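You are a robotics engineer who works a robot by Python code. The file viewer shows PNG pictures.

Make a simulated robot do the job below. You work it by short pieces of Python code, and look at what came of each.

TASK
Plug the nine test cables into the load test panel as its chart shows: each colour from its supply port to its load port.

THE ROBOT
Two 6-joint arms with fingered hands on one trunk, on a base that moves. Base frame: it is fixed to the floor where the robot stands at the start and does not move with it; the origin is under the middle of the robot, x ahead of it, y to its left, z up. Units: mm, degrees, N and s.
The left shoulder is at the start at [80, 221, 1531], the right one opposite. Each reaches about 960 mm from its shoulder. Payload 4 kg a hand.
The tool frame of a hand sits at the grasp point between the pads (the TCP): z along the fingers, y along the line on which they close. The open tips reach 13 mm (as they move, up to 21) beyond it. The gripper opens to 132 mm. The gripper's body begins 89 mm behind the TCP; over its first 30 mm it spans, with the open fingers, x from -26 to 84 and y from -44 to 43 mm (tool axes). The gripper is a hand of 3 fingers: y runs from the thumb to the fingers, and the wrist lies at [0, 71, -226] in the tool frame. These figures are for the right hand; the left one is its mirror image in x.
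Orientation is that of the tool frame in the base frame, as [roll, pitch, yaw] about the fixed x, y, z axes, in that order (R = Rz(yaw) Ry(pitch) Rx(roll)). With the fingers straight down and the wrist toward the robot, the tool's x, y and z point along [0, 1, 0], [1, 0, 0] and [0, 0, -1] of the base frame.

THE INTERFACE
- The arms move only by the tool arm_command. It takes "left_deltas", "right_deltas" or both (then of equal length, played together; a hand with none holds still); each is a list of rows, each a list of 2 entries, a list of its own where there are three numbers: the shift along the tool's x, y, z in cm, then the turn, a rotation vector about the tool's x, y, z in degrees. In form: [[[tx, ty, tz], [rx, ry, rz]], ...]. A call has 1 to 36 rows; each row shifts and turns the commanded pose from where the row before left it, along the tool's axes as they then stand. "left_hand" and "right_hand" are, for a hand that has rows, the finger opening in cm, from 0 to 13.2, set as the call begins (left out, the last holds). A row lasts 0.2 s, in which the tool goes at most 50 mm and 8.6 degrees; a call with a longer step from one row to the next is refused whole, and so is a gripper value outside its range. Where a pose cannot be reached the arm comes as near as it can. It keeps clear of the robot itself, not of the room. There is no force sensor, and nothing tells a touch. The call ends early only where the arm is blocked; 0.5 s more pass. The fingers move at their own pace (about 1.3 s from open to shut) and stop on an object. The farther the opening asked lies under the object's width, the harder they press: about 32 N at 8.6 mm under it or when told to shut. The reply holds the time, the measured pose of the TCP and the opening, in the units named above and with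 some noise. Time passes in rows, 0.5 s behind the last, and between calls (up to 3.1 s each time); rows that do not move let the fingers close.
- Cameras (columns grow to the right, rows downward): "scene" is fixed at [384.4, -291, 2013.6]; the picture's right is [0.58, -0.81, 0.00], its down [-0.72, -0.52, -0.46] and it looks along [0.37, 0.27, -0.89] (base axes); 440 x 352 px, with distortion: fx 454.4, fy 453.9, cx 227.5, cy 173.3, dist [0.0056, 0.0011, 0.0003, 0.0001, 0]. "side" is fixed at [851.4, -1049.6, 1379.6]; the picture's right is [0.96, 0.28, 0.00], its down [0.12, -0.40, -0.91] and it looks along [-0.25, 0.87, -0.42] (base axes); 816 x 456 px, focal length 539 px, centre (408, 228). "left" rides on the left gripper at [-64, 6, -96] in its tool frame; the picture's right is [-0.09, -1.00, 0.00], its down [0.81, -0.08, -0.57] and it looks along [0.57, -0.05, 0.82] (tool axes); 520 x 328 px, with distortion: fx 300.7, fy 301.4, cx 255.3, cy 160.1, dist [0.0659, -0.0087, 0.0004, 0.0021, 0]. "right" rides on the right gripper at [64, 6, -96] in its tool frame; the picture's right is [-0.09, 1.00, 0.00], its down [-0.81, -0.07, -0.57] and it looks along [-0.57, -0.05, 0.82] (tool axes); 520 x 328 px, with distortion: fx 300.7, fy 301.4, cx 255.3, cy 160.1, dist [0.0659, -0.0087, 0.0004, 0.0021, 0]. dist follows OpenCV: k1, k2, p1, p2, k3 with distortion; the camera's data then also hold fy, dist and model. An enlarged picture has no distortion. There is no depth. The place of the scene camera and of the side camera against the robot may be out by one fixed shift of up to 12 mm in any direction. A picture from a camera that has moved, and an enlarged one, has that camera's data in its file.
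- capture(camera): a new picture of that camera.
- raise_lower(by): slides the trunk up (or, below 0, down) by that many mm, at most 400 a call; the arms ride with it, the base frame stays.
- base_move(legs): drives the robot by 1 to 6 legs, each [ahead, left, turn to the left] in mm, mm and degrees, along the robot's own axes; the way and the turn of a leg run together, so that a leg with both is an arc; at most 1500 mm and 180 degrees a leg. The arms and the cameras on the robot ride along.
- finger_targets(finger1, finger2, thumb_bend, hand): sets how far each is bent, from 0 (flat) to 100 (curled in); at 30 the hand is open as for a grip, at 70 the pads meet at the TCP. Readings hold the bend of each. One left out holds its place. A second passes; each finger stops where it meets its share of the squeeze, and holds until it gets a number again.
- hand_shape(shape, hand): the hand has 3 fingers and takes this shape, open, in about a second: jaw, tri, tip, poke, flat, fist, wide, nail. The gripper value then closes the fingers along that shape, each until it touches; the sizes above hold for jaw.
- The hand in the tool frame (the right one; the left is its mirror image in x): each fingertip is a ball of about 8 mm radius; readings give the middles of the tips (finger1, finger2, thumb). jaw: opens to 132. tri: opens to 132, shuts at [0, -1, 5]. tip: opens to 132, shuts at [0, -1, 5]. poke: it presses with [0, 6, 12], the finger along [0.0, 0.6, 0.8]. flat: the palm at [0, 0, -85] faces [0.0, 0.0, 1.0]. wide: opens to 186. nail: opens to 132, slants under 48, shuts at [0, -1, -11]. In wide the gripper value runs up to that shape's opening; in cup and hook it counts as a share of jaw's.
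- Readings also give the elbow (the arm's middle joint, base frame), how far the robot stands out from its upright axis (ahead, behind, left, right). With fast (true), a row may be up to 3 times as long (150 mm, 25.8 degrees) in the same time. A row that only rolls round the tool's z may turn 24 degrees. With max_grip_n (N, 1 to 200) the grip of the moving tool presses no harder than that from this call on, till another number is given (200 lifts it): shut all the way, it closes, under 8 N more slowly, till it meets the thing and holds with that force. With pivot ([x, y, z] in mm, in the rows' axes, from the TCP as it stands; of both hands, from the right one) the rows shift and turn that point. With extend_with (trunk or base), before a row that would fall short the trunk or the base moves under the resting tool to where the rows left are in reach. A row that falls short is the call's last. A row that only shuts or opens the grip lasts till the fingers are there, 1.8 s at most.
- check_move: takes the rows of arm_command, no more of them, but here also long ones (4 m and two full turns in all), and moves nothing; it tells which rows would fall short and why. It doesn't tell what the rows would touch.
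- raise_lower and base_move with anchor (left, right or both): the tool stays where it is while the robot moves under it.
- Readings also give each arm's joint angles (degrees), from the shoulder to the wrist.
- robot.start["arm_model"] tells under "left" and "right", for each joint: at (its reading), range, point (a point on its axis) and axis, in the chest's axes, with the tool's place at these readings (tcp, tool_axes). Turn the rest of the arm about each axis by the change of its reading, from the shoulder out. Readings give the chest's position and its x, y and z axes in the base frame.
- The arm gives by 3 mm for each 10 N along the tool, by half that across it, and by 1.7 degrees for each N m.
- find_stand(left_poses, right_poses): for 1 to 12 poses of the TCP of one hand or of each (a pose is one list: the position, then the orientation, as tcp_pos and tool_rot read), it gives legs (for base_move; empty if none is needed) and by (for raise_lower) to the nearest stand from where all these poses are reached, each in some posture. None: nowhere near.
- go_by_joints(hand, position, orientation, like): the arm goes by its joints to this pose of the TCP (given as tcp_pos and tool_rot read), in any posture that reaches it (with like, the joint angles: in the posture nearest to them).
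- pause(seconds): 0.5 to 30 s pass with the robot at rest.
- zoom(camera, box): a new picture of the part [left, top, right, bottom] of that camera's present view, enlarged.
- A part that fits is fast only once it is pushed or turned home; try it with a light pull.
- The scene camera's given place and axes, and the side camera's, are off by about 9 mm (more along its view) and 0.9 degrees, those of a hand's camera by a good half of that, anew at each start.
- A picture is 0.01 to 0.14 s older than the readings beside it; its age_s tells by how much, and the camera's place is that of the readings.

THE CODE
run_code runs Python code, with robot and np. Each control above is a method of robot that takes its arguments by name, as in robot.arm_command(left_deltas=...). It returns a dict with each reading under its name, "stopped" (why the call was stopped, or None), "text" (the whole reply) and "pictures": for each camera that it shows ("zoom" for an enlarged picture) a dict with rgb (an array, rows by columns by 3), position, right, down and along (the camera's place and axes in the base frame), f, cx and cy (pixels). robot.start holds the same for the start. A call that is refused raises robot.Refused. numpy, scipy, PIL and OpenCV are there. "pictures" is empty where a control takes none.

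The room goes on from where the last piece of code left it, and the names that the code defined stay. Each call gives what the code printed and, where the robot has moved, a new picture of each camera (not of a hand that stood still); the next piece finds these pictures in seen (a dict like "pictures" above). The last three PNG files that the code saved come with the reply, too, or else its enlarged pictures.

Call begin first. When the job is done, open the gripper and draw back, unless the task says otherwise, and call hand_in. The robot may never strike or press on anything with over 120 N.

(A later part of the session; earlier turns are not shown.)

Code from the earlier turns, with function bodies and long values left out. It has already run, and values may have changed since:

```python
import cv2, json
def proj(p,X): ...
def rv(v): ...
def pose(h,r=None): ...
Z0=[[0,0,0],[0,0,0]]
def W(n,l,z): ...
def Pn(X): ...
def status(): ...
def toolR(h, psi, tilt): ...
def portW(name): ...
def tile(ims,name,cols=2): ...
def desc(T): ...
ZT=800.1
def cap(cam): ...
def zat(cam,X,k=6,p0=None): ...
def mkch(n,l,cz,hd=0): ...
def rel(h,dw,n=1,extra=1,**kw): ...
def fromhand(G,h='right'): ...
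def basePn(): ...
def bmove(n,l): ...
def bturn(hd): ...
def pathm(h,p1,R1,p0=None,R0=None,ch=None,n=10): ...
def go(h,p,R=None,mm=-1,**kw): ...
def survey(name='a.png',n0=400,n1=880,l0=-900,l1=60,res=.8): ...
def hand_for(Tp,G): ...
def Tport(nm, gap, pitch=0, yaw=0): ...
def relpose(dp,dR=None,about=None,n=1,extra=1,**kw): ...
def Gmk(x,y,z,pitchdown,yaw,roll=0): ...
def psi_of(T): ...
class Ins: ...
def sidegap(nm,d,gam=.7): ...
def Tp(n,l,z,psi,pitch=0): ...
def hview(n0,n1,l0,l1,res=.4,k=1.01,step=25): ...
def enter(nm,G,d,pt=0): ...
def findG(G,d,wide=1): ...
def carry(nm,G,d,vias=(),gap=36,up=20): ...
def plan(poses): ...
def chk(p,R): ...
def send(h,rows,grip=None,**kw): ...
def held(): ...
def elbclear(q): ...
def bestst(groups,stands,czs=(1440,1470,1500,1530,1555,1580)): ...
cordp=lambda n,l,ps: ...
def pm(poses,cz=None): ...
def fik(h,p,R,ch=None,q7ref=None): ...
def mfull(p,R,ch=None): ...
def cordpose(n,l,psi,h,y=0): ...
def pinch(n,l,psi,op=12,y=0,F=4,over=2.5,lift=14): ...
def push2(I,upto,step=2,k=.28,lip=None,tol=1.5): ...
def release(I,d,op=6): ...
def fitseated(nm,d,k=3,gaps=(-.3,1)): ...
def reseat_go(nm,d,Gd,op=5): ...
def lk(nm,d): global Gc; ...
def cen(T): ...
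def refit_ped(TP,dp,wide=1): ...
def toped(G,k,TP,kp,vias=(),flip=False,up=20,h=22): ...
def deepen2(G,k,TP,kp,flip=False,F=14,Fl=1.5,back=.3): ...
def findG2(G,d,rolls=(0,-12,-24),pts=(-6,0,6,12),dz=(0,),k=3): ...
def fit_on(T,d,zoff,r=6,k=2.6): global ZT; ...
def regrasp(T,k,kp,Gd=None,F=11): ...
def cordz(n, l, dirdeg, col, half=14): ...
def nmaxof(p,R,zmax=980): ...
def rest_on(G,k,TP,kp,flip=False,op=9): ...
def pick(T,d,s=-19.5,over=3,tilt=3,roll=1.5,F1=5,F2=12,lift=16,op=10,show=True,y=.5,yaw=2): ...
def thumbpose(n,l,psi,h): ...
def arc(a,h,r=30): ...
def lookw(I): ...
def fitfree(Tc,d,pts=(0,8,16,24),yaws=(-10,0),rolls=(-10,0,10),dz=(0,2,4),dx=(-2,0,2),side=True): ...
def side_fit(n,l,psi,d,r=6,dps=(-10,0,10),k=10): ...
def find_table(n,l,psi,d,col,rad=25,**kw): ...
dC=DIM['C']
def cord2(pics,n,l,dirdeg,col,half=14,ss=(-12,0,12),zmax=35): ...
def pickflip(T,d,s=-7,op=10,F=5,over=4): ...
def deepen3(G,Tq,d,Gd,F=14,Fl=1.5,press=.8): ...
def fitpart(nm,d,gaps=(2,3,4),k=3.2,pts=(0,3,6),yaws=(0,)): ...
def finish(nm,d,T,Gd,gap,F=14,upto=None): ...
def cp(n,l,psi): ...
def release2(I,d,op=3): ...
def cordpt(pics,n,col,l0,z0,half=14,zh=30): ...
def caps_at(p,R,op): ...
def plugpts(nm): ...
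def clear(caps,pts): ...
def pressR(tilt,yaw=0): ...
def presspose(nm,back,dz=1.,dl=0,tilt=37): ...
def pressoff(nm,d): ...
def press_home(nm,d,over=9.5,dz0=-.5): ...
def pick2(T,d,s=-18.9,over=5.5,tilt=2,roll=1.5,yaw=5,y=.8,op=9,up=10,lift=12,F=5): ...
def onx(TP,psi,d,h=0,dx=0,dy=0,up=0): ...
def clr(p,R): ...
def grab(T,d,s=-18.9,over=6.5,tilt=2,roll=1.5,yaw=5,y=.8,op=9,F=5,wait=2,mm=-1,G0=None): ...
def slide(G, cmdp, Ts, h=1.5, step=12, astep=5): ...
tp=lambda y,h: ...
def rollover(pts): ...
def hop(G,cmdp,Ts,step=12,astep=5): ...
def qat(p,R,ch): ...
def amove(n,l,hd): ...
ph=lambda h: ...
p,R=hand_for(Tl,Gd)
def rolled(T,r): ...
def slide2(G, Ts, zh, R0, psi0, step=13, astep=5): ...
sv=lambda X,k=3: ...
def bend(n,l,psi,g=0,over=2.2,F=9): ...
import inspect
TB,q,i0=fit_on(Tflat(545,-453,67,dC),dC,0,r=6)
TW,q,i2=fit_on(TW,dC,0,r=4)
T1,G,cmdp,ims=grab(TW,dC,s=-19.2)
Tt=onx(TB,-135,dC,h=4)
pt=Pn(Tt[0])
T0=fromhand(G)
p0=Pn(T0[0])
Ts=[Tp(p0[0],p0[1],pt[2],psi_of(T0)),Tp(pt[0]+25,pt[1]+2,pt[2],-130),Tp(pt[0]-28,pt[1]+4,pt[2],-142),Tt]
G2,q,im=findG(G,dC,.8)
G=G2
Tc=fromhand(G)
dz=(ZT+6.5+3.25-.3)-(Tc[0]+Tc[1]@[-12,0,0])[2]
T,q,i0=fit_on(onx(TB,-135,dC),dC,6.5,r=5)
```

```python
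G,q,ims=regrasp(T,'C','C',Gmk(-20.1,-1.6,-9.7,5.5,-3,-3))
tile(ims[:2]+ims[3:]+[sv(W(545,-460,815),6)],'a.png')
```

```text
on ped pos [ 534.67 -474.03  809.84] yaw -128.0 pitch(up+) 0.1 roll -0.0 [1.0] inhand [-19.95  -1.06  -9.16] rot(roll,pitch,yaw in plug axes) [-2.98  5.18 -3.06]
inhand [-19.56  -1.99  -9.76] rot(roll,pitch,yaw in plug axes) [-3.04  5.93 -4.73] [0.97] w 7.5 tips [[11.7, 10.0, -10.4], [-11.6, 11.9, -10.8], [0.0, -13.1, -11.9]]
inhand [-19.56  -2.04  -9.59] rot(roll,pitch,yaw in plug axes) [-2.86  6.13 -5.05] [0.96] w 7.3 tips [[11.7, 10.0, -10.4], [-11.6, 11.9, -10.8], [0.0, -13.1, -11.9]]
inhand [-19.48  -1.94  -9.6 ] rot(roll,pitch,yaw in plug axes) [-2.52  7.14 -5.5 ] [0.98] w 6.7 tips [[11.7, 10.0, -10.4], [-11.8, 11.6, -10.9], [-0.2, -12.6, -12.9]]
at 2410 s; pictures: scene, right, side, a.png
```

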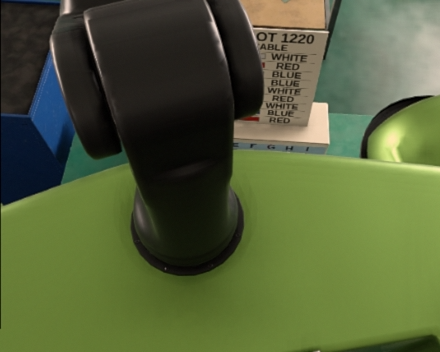

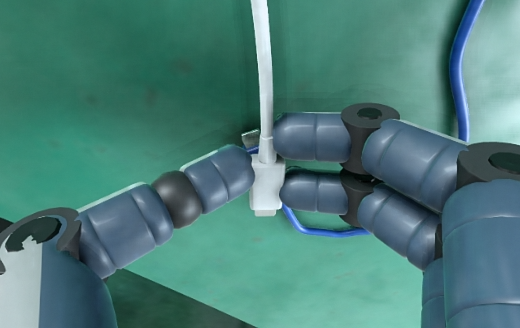

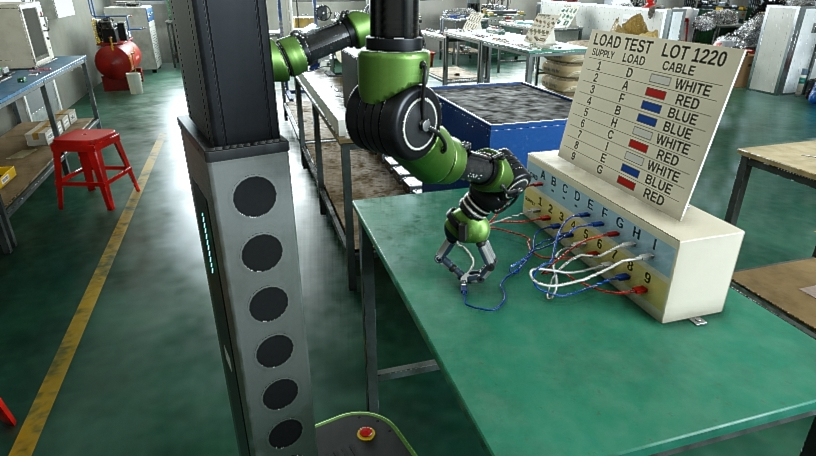

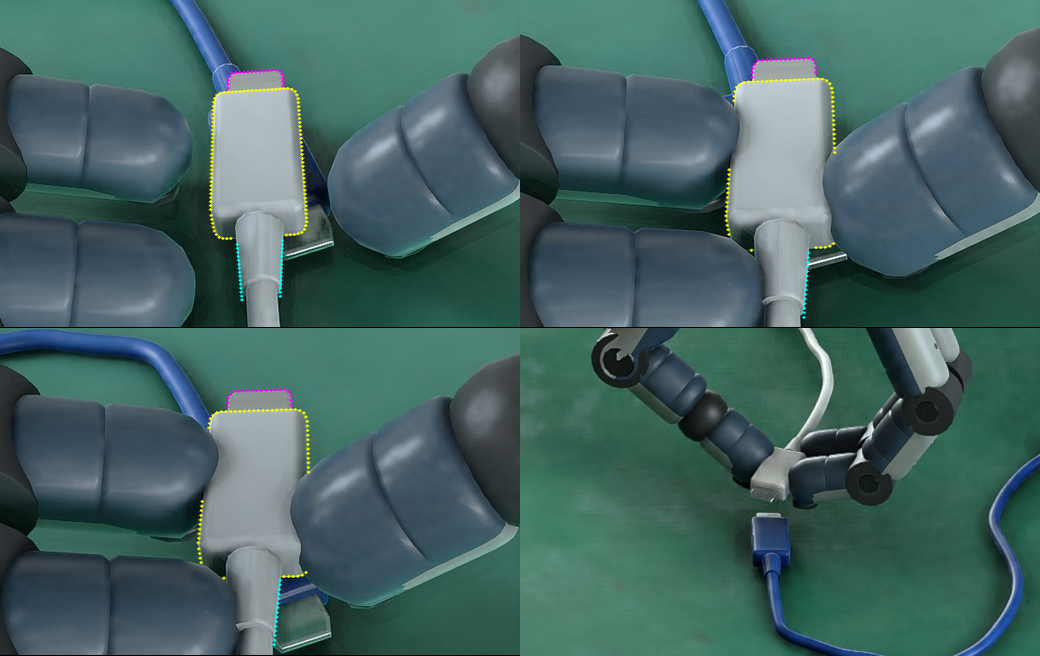

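```python
vias=[Tp(560,-460,850,-120),Tp(600,-450,870,-90),Tp(660,-430,895,-55),Tp(730,-400,912,-22)]
print([qat(*hand_for(t,G),None) for t in vias+[Tport('D',36,0),Tport('D',0,0)]])
```

```text
[(array([-20.,  -5.,   0.,  78.,  28., -99.,  58.]), 16), (array([ -25.,    1.,    0.,   75.,   15., -111.,   36.]), 4), (array([ -28.,    7.,    0.,   73.,   -6., -117.,    2.]), -2), (array([ -29.,   12.,    0.,   68.,  -26., -109.,  -32.]), 6), (array([-25.,  18.,   0.,  60., -35., -95., -53.]), 18), (array([-23.,  24.,   0.,  51., -35., -91., -53.]), 13)]
at 2410 s; pictures: none, as the robot has not moved
```

```python
def Tr(n,l,z,psi,pt=0,rl=0): 
    t=Tp(n,l,z,psi,pt); return t[0],t[1]@rv([rl,0,0])
for rl in (0,-5,5,-9):
  for vs in ([(560,-460,850,-120),(610,-450,865,-95),(660,-435,878,-70),(700,-420,893,-48),(740,-400,910,-22)],):
    print(rl,[qat(*hand_for(Tr(*v,0,rl),G),None)[1] for v in vs])
for pt in (5,-5): print('pt',pt,[qat(*hand_for(Tr(*v,pt,0),G),None)[1] for v in vs])
```

```text
0 [16, 6, 1, 1, 7]
-5 [13, 3, -2, -1, 4]
5 [19, 9, 4, 4, 10]
-9 [10, 1, -3, -3, 3]
pt 5 [14, 5, 1, 1, 8]
pt -5 [18, 7, 1, 1, 6]
at 2410 s; pictures: none, as the robot has not moved
```

```python
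vias=[Tr(*v,0,rl) for v,rl in zip(vs,(2,5,6,6,3))]
G1,im=carry('D',G,dC,vias,up=0)
tile([im,sv(portW('D')+W(-60,0,-20),3)],'a.png')
```

```text
inhand [-19.66  -1.82  -9.33] rot(roll,pitch,yaw in plug axes) [-2.46  7.34 -5.15] [0.98] w 6.6 tips [[11.7, 10.0, -10.4], [-11.8, 11.6, -10.9], [0.1, -12.2, -11.8]]
at 2419 s; pictures: scene, right, side, a.png
```

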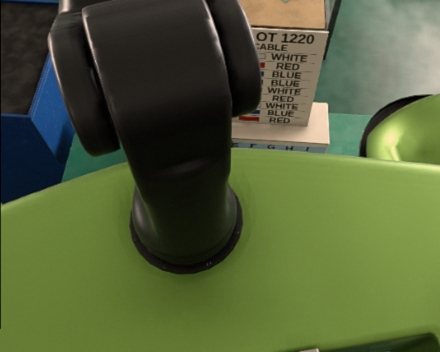

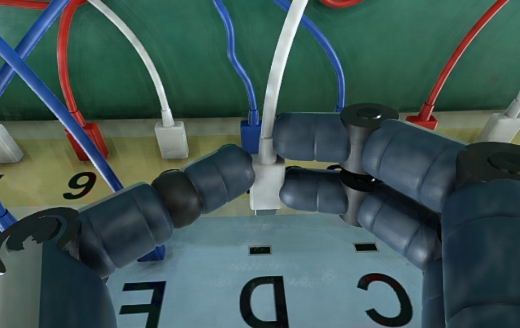

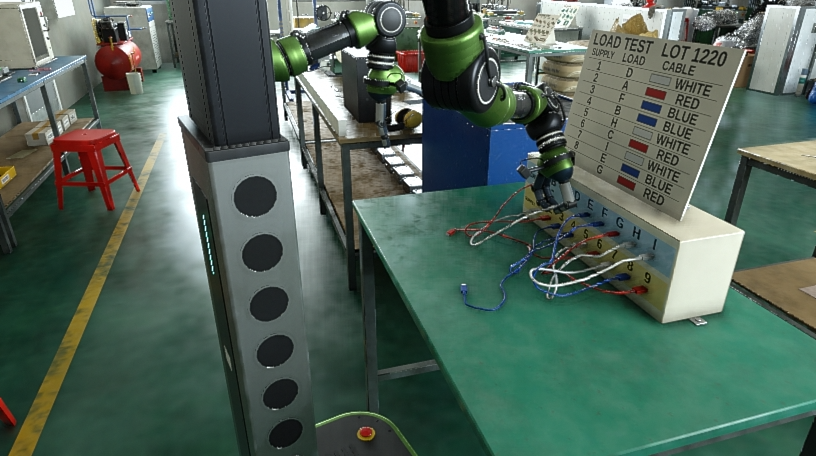

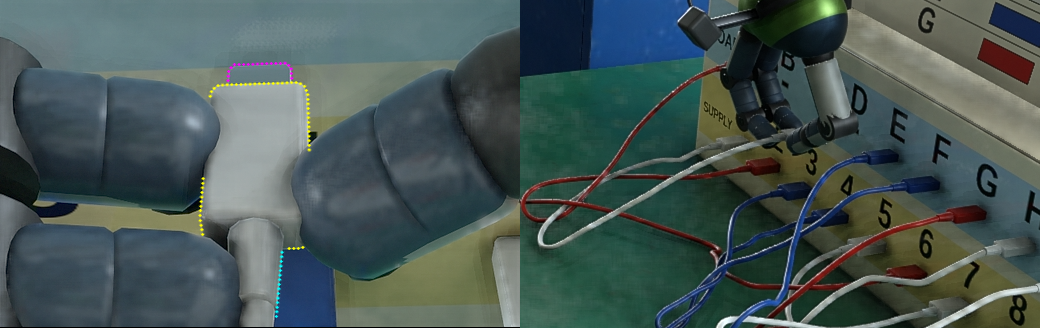

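```python
G=G1; I=enter('D',G,dC)
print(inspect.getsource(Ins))
tile([I.ims[-1] if hasattr(I,'ims') else cap('right')['rgb'],sv(portW('D')+W(-15,0,0),8)],'a.png')
```

```text
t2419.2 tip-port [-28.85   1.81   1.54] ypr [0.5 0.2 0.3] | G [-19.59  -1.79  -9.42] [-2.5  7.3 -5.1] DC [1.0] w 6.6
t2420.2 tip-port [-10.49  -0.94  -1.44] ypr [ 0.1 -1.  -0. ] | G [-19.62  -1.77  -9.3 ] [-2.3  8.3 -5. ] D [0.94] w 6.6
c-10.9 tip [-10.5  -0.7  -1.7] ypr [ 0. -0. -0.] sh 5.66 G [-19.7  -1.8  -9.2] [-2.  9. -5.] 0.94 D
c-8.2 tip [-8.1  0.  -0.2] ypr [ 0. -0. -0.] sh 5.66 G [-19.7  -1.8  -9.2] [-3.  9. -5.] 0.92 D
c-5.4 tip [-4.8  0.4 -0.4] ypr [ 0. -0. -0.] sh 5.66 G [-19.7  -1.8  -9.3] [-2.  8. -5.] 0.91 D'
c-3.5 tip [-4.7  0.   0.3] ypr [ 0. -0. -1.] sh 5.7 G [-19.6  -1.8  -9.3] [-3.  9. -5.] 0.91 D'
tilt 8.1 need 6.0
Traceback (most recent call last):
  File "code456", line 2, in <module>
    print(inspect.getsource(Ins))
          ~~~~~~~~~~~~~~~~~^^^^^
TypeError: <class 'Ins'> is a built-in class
at 2423 s; pictures: scene, right, side, 4970_zoom.png, 4971_zoom.png, 4972_zoom.png
```

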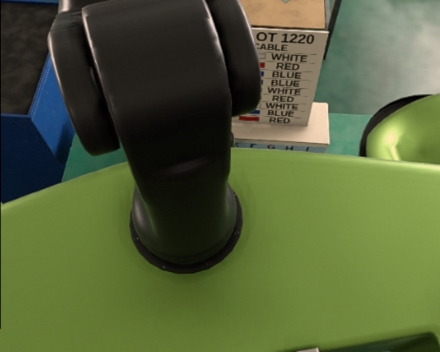

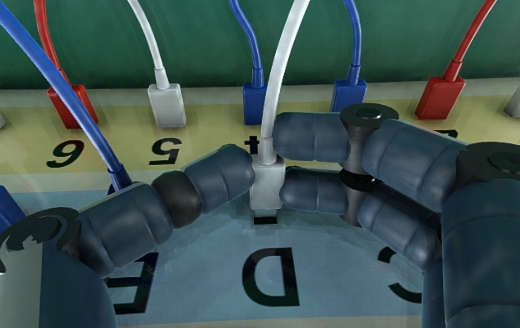

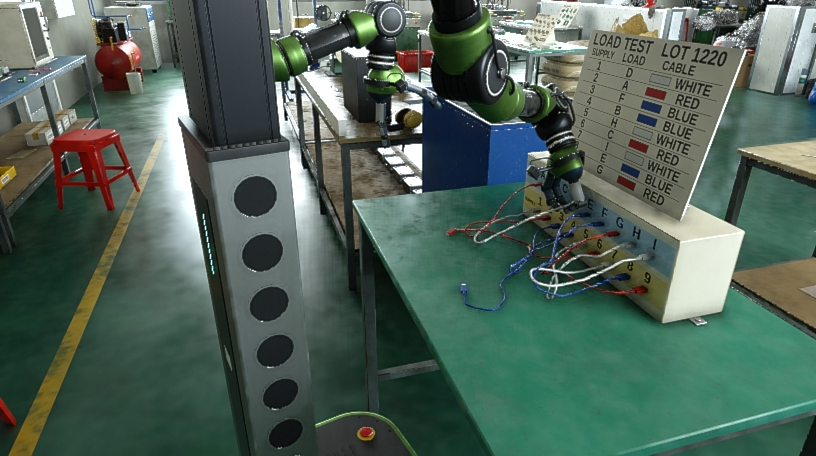

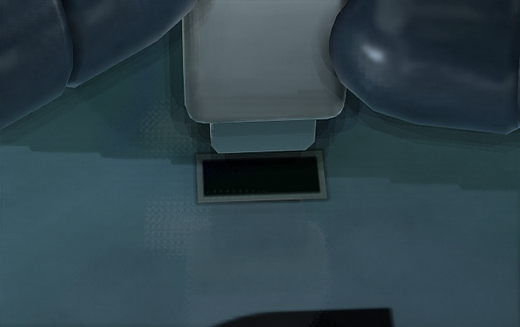

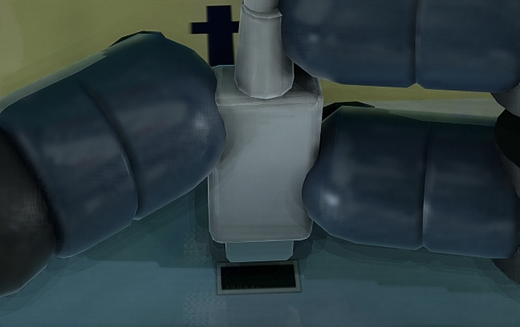

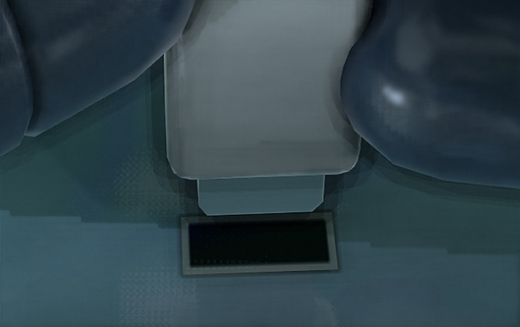

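```python
ok=push2(I,7.5); print(ok,I.dep)
tile([sv(portW('D')+W(-15,0,0),10),zat('right',portW('D')+W(-10,0,0),3)['rgb']],'a.png')
```

```text
c1.5 tip [ 0.2 -0.1 -0.1] ypr [ 0.  1. -1.] sh 5.38 G [-19.5  -1.7  -9.4] [-3.  7. -5.] 0.94 D'
c3.5 tip [ 0.1 -0.2  0.6] ypr [-0.  3. -0.] sh 4.94 G [-19.3  -1.8 -10. ] [-3.  6. -5.] 0.96 D'
c5.5 tip [ 2.3 -0.1 -0.5] ypr [ 0.  2. -1.] sh 4.34 G [-18.7  -1.5  -9.7] [-3.  6. -5.] 0.96 D'
c7.5 tip [ 2.3 -0.3  0.6] ypr [ 1.  4. -1.] sh 3.5 G [-18.3  -1.3 -10.2] [-3.  4. -4.] 0.91 D'
True 2.8
at 2426 s; pictures: scene, right, side, a.png
```

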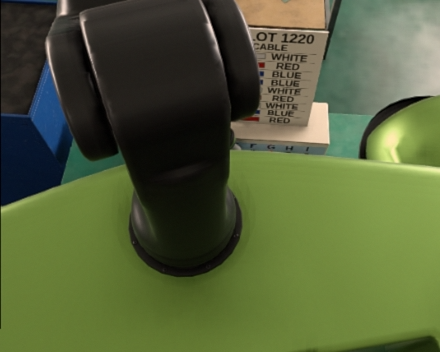

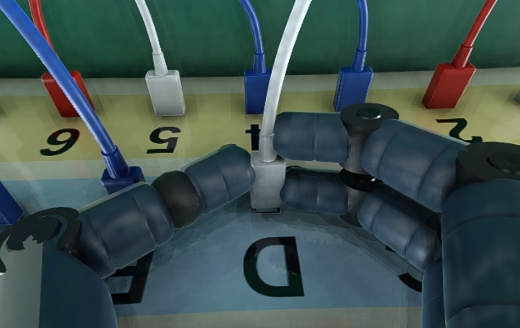

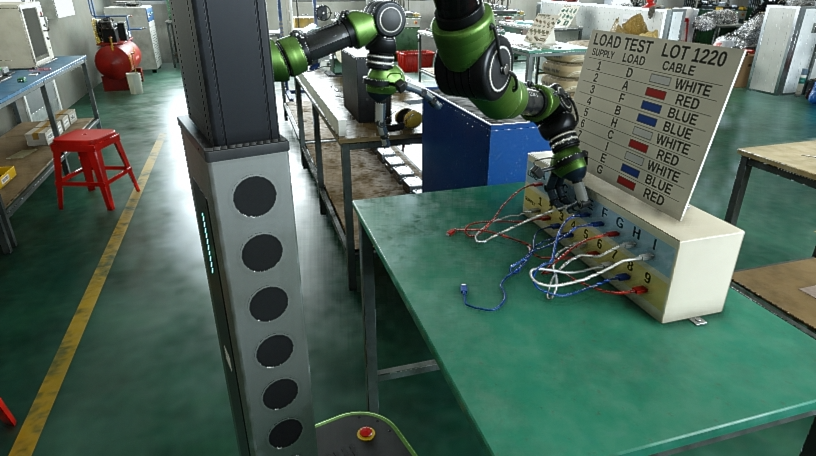

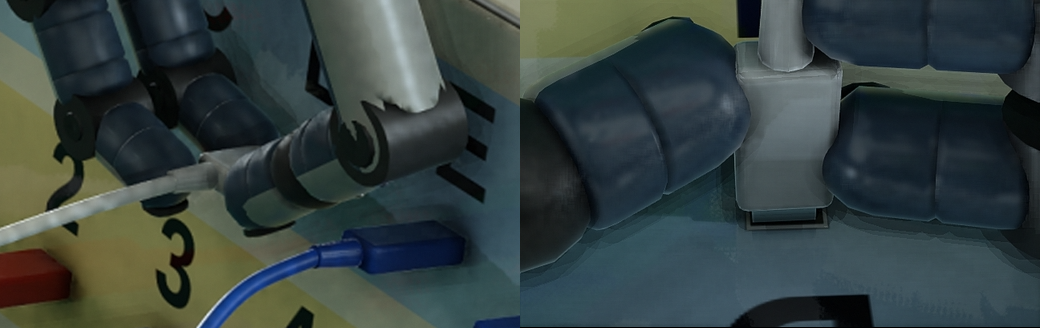

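```python
ok=push2(I,15.5); print(ok,I.dep)
tile([sv(portW('D')+W(-15,0,0),10),zat('right',portW('D')+W(-10,0,0),3)['rgb']],'a.png')
```

```text
c9.5 tip [ 2.8 -0.2  2.1] ypr [1. 4. 0.] sh 1.38 G [-18.7  -1.1 -10. ] [-2.  4. -4.] 0.76 D'
c11.5 tip [ 3.4 -0.1  2.2] ypr [ 1.  8. -2.] sh 0.9 G [-16.9  -0.8  -9.7] [-5.  1. -4.] 0.87 D'
c13.5 tip [5.2 0.3 2.5] ypr [ 1.  5. -2.] sh 1.18 G [-16.4  -0.9  -9.1] [-4.  3. -4.] 0.82 
SLIP
False 5.12
at 2427 s; pictures: scene, right, side, a.png
```

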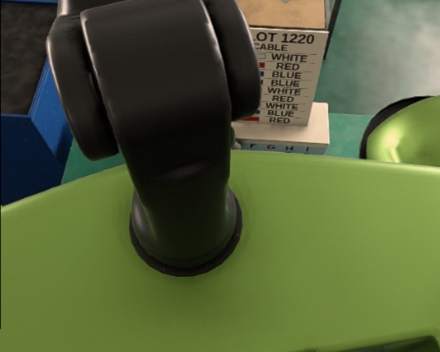

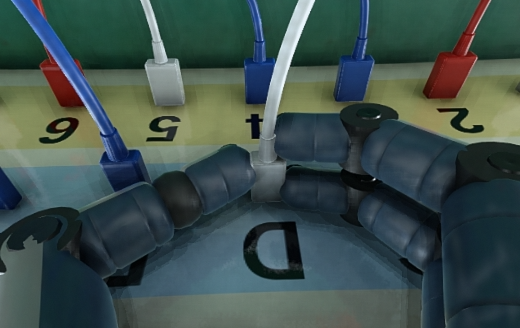

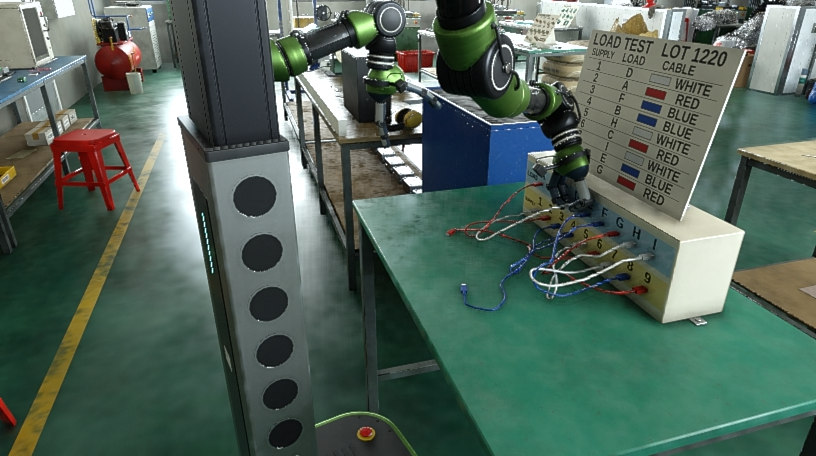

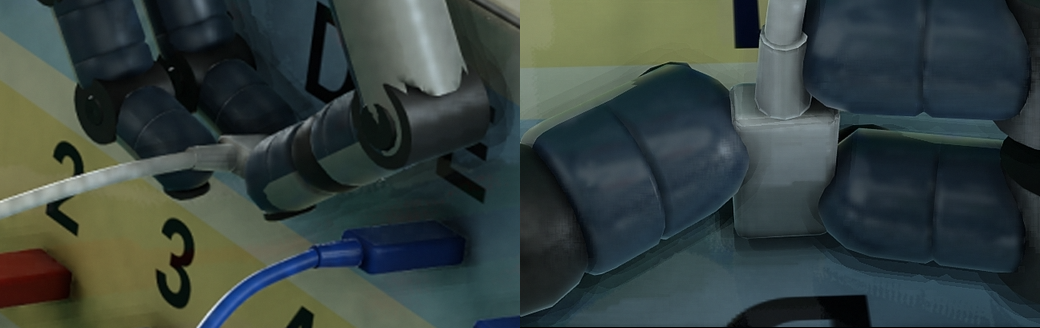

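```python
I.mv(np.array([1.5,0,0])); m=I.look(False)
release(I,dC)
relpose(W(-50,30,10),n=5)
g,i0=sidegap('D',dC); g2,i1=sidegap('E',dC); g3,i2=sidegap('F',dC)
tile([i0,i1,i2,sv(portW('D')+W(-60,0,-20),3)],'a.png')
```

```text
c15.0 tip [5.2 0.3 2.5] ypr [ 1.  5. -2.] sh 1.18 G [-16.2  -0.7  -9.2] [-4.  4. -4.] 0.83 
D side gap -0.29 dz -0.13 ] yaw -0.0 pitch(up+) -0.9 roll 0.8 [0.9]
E side gap -0.80 dz -0.07  yaw -0.4 pitch(up+) -0.8 roll -1.1 [0.94]
F side gap 0.20 dz -0.09 ] yaw -0.5 pitch(up+) -0.6 roll 0.3 [0.92]
at 2435 s; pictures: scene, right, side, a.png
```

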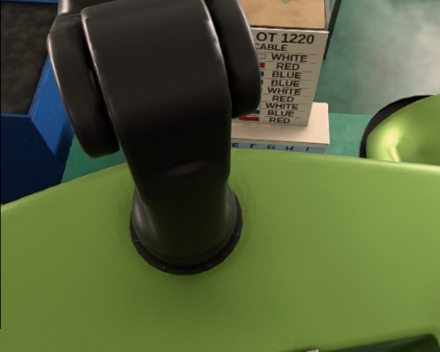

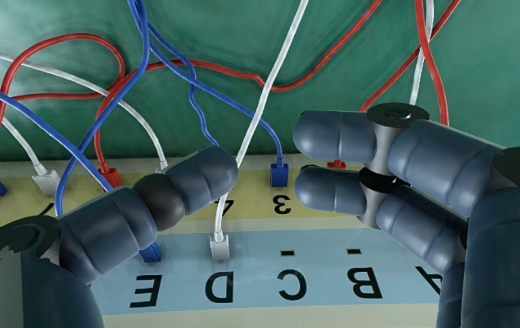

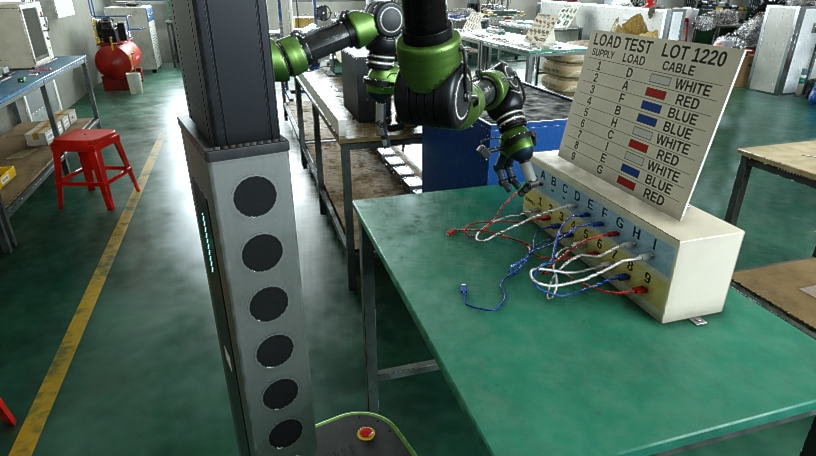

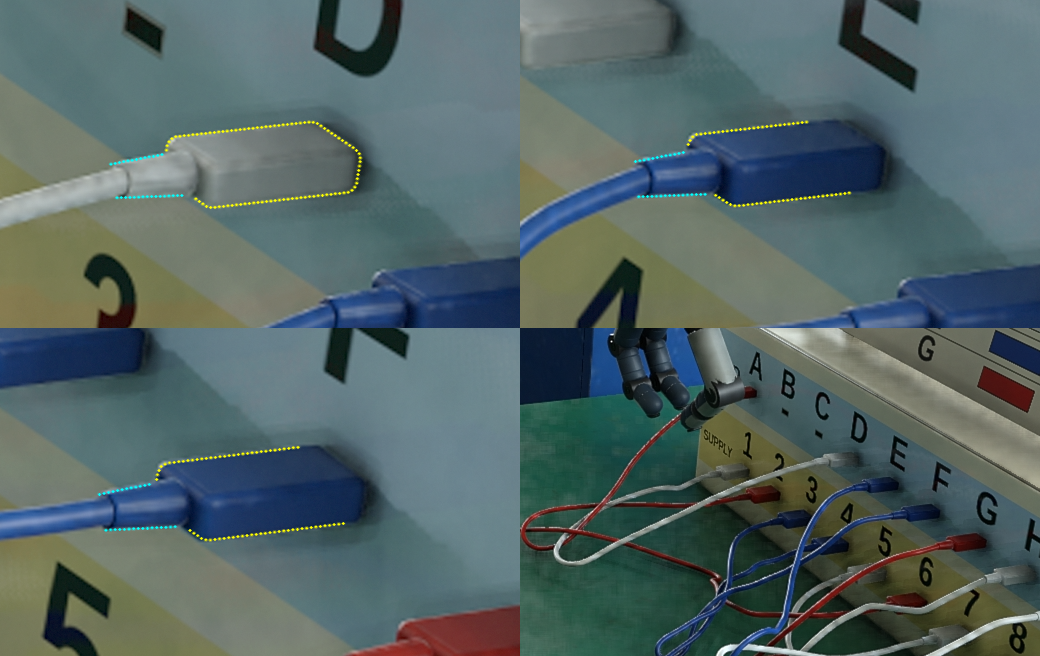

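```python
go('right',W(700,-520,1000),toolR('right',0,5),step=25); send('right',[Z0])
survey('a.png',400,880,-650,-50,.6)
tile([sv(W(630,-220,803),5),sv(W(600,-450,803),2.5)],'b.png')
```

```text
at 2438 s; pictures: scene, right, side, a.png, b.png
```

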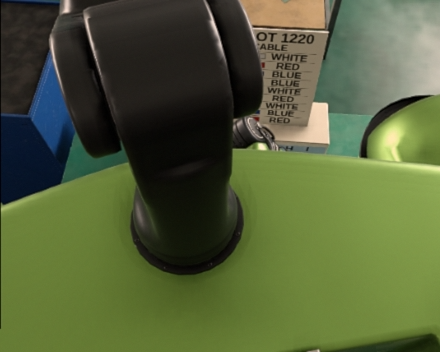

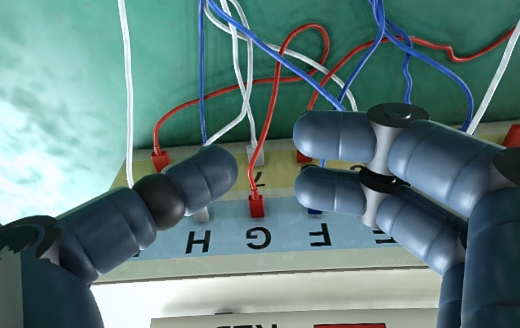

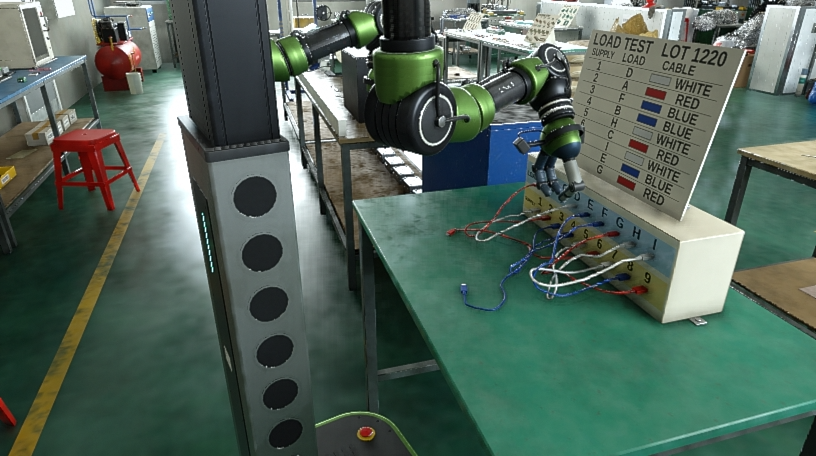

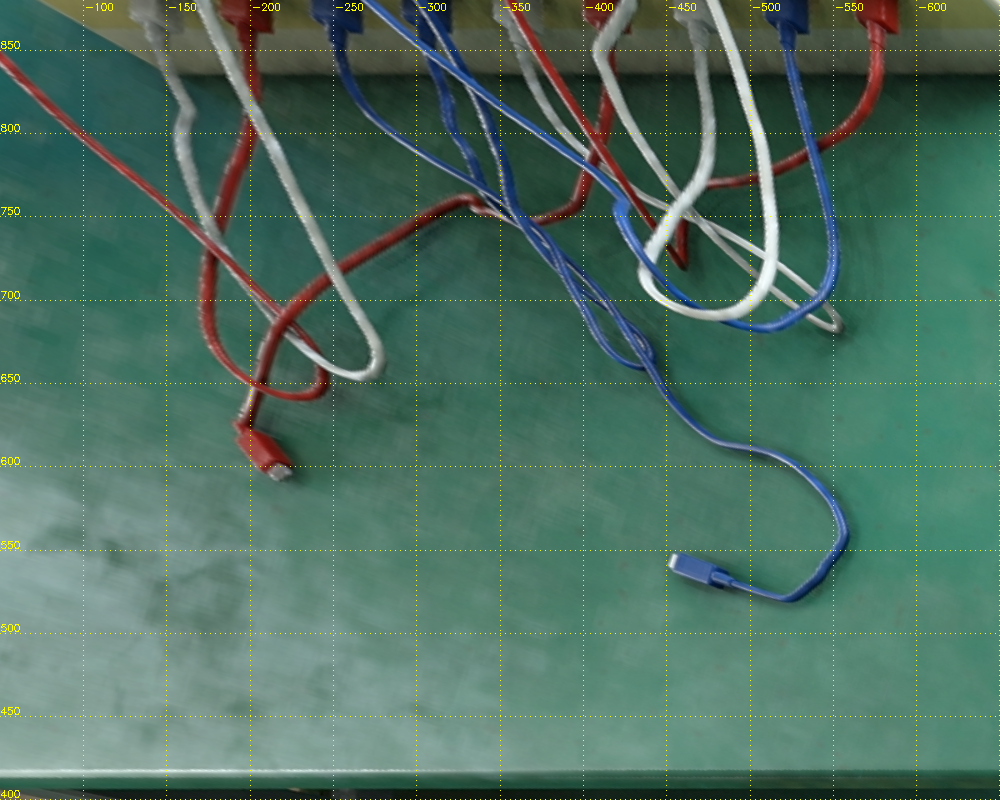

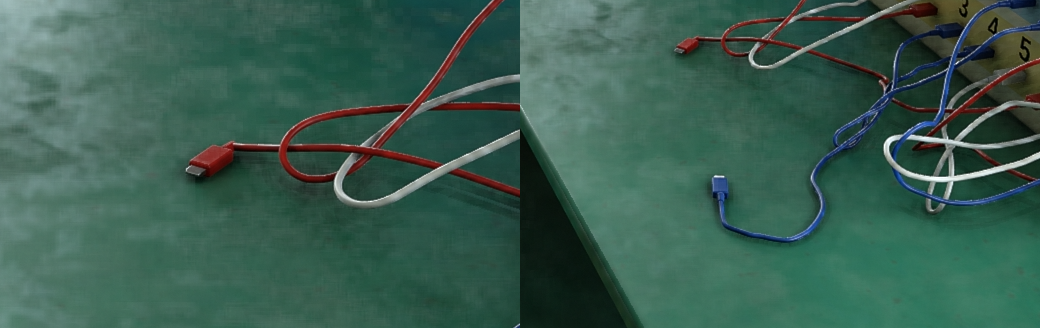

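```python
print(basePn())
for n,l,z,ps in ((620,-260,930,0),(620,-260,930,-90),(600,-240,900,-125),(600,-240,900,-180),(600,-215,800,-120),(560,-330,805,-120)):
    print((n,l,z,ps),[qat(W(n,l,z),toolR('right',ps,2),mkch(a,b,1580,c))[1] for a,b,c in ((244.7,-424,12.9),(247.6,-382.4,24),(250,-336,33),(250,-336,45))])
```

```text
[ 244.69 -424.01   12.9 ]
(620, -260, 930, 0) [-1, -5, -6, -5]
(620, -260, 930, -90) [5, 0, -3, -4]
(600, -240, 900, -125) [6, 14, 20, 18]
(600, -240, 900, -180) [2, 30, 35, 16]
(600, -215, 800, -120) [-13, 11, 20, 23]
(560, -330, 805, -120) [5, 24, 23, -1]
at 2438 s; pictures: none, as the robot has not moved
```

```python
go('right',W(680,-480,990),toolR('right',0,5),step=25); send('right',[Z0])
bturn(24); bmove(247.6,-382.4); status()
p,R=W(640,-270,945),toolR('right',-135,2)
print(qat(p,R,None),pathm('right',p,R))
```

```text
!! right hand out of reach, approached as far as the arm can: row 2 (row 2: joint 5 at its end (1 is at the shoulder); short by 7.0 mm and 0.0 degrees)
Traceback (most recent call last):
  File "code462", line 1, in <module>
    go('right',W(680,-480,990),toolR('right',0,5),step=25); send('right',[Z0])
    ~~^^^^^^^^^^^^^^^^^^^^^^^^^^^^^^^^^^^^^^^^^^^^^^^^^^^^
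  File "code33", line 13, in go
    return move(h,p,R,**kw)
  File "code4", line 30, in move
    return send(h,mkrows(p0,R0,np.array(p,float),R,step,astep,nmin),grip,**kw)
  File "code106", line 8, in send
    if r.get('stopped') or 'out of reach' in r['text']: raise RuntimeError('STOPPED '+str(r.get('stopped')))
                                                        ^^^^^^^^^^^^^^^^^^^^^^^^^^^^^^^^^^^^^^^^^^^^^^^^^^^^
RuntimeError: STOPPED None
at 2439 s; pictures: scene, right, side
```

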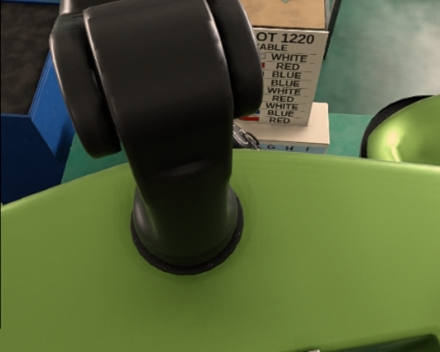

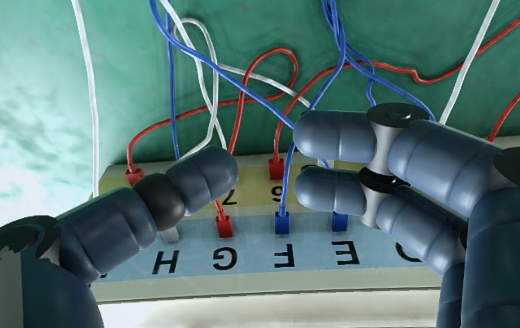

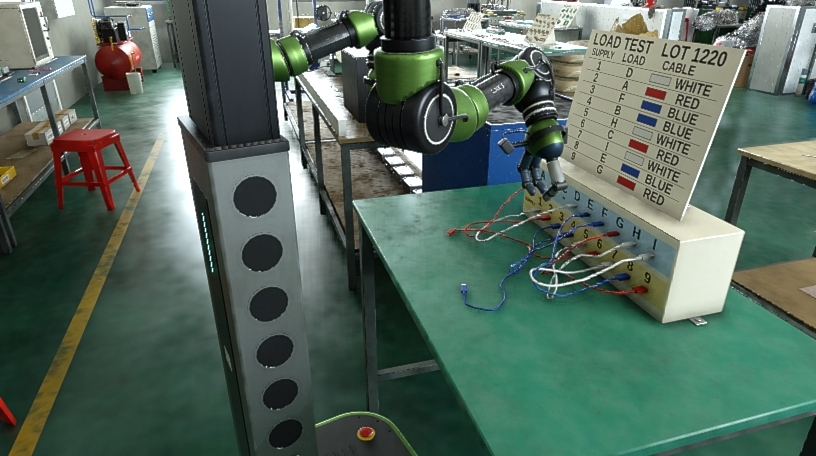

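```python
status()
def chain(ps,ch=None):
    p0,R0=pose('right'); out=[]
    for p,R in ps: out.append(round(pathm('right',p,R,p0,R0,ch)[0])); p0,R0=p,R
    return out
for rl in (0,-8,-15):
    ps=[(W(690,-500,960),toolR('right',0,10)),(W(620,-450,900),toolR('right',-10,8)@rv([rl,0,0])),(W(590,-380,890),toolR('right',-70,2)@rv([rl,0,0])),(W(570,-330,890),toolR('right',-135,2))]
    print(rl,chain(ps))
```

```text
left [ 519.43 -155.87 1071.2 ] [147.6, -0.2, 130.2] w 131.8 q [-4.9, -29.1, 0.0, 136.9, -0.2, -115.4, -0.2]
right [ 685.12 -486.52  989.4 ] [179.8, 5.1, -147.5] w 19.4 q [-22.0, -4.1, 0.0, 102.9, -38.4, -115.0, -65.0]
base [433.0, -228.4, 45.1] chest [433.9, -228.2, 1577.6] t 2438.6
0 [1, 2, -6, -1]
-8 [1, 8, 0, 4]
-15 [1, 8, 6, 9]
at 2439 s; pictures: none, as the robot has not moved
```

```python
for p,R in ps[:3]: go('right',p,R,step=25,astep=7)
go('right',W(560,-380,890),toolR('right',-135,2)@rv([-6,0,0]),step=25,astep=7); send('right',[Z0])
bturn(24); bmove(247.6,-382.4); status()
p,R=W(610,-235,880),toolR('right',-170,2)
print(qat(p,R,None),pathm('right',p,R))
```

```text
base [ 245.34 -425.6    24.  ]
base [ 245.2  -382.85   23.5 ]
left [ 466.06  -68.72 1072.1 ] [147.6, -0.2, 140.9] w 131.8 q [-4.9, -29.1, 0.0, 136.9, -0.2, -115.4, -0.2]
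right [ 549.7  -279.51  890.7 ] [174.2, 2.2, 88.2] w 19.4 q [-30.4, -8.8, 0.0, 91.9, 34.0, -87.1, 85.8]
base [411.5, -193.3, 55.7] chest [414.4, -193.1, 1576.4] t 2449.7
(array([-24.,  -5.,   0.,  85.,  37., -60., 116.]), 22) (np.float64(22.082497939554237), array([-24.38,  -5.05,   0.  ,  85.29,  37.1 , -60.04, 115.83]))
at 2450 s; pictures: scene, right, left, side
```

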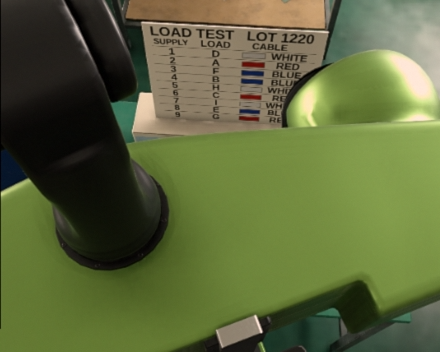

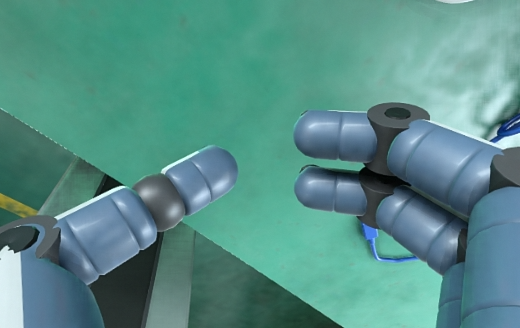

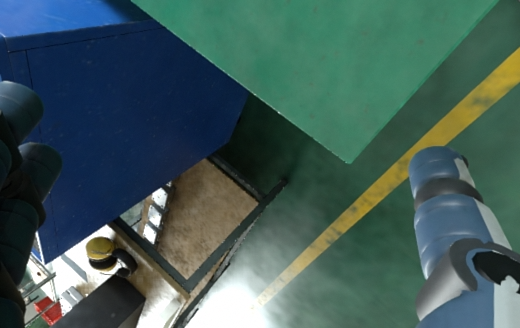

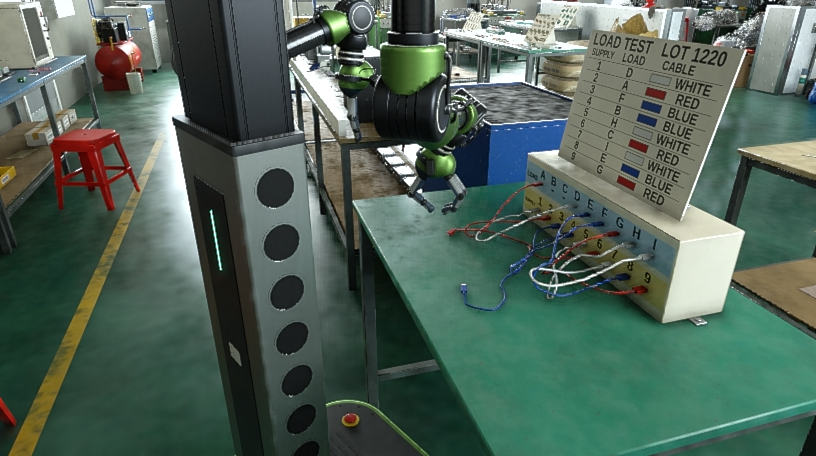

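```python
go('right',W(640,-230,900),toolR('right',-180,2),step=25,astep=7,grip=60); send('right',[Z0])
a=zat('right',W(670,-230,810),1.6)['rgb']
b=sv(W(680,-225,815),8)
tile([a,b,hview(570,760,-340,-130,.45),sv(W(740,-330,815),6)],'a.png')
```

```text
at 2452 s; pictures: scene, right, side, a.png
```

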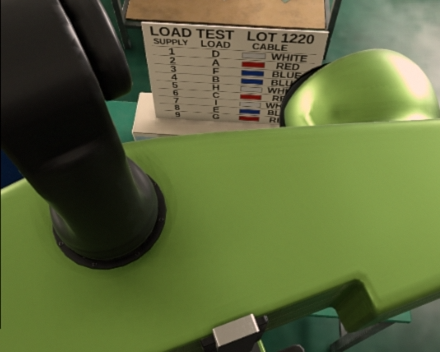

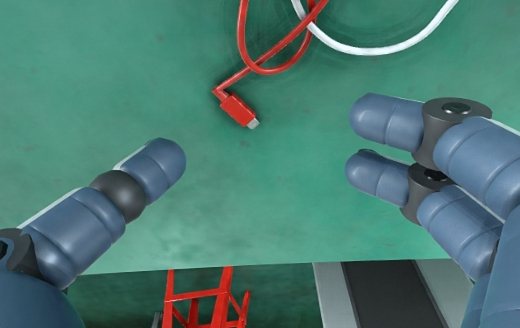

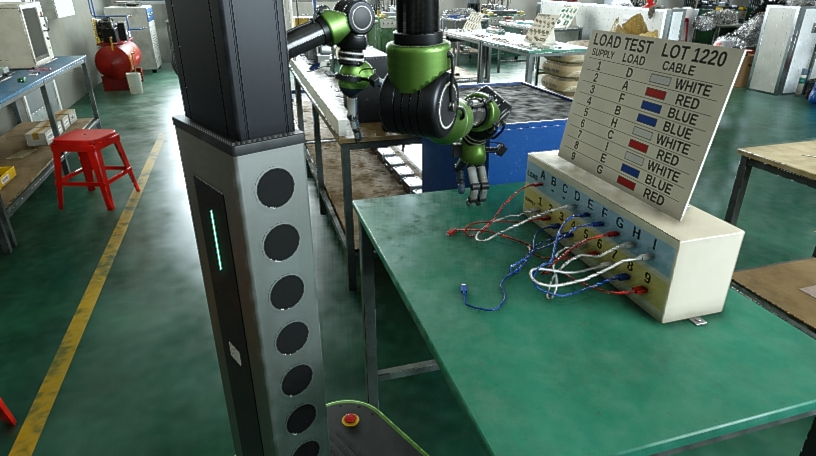

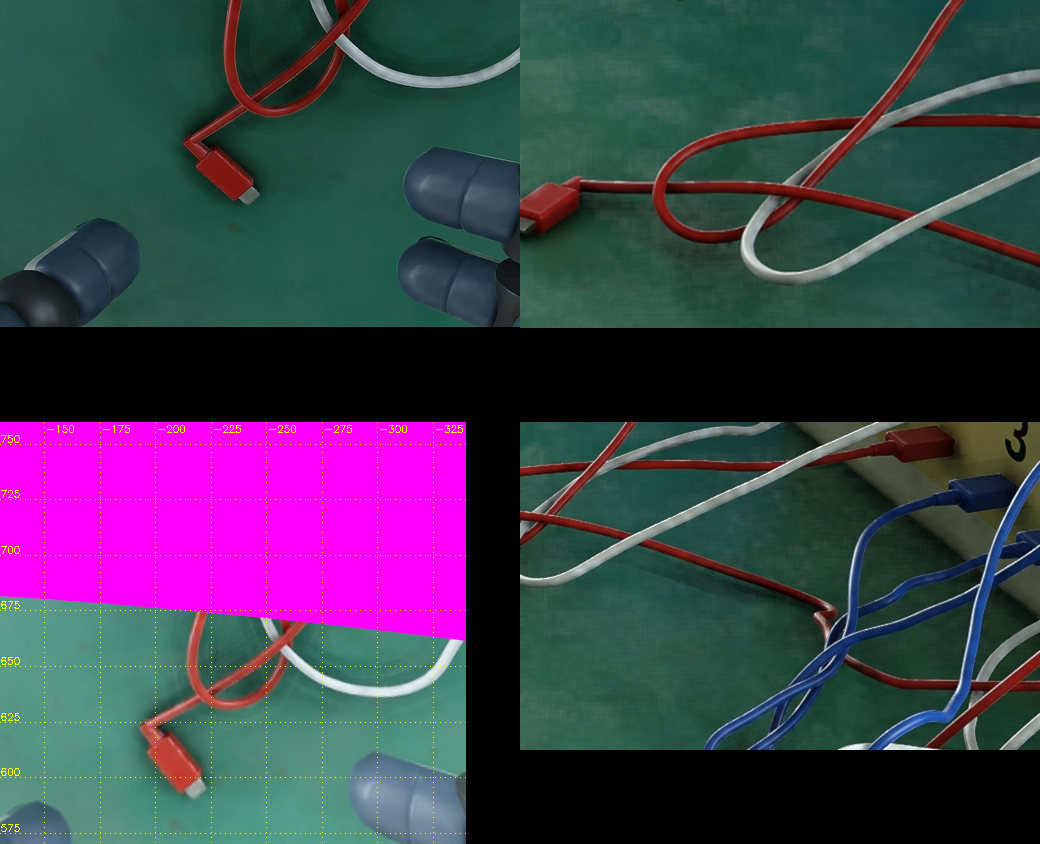

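```python
ps=[(W(700,-270,950),toolR('right',-190,0)),(W(735,-300,950),toolR('right',-215,-6))]
print(chain(ps))
```

```text
[20, 14]
at 2452 s; pictures: none, as the robot has not moved
```

```python
rel('right',[0,0,45],n=3)
PV=[]
for p,R in ps:
    go('right',p,R,step=20,astep=7); send('right',[Z0]*2); PV.append(cap('right'))
PS=zat('side',W(700,-290,820),4.5)
def marks(p,pts,col=(255,255,0)):
    im=np.ascontiguousarray(p['rgb']).copy()
    for i,X in enumerate(pts):
        u,v=proj(p,W(*X))[0]; cv2.circle(im,(int(u),int(v)),3,col,1); cv2.putText(im,str(i),(int(u)+4,int(v)-4),0,.4,col,1)
    return im
pts=[(757,-335,803),(712,-293,812),(665,-250,815),(622,-196,803)]
tile([marks(PV[0],pts),marks(PV[1],pts),marks(PS,pts)],'a.png')
```

```text
at 2457 s; pictures: scene, right, side, a.png
```

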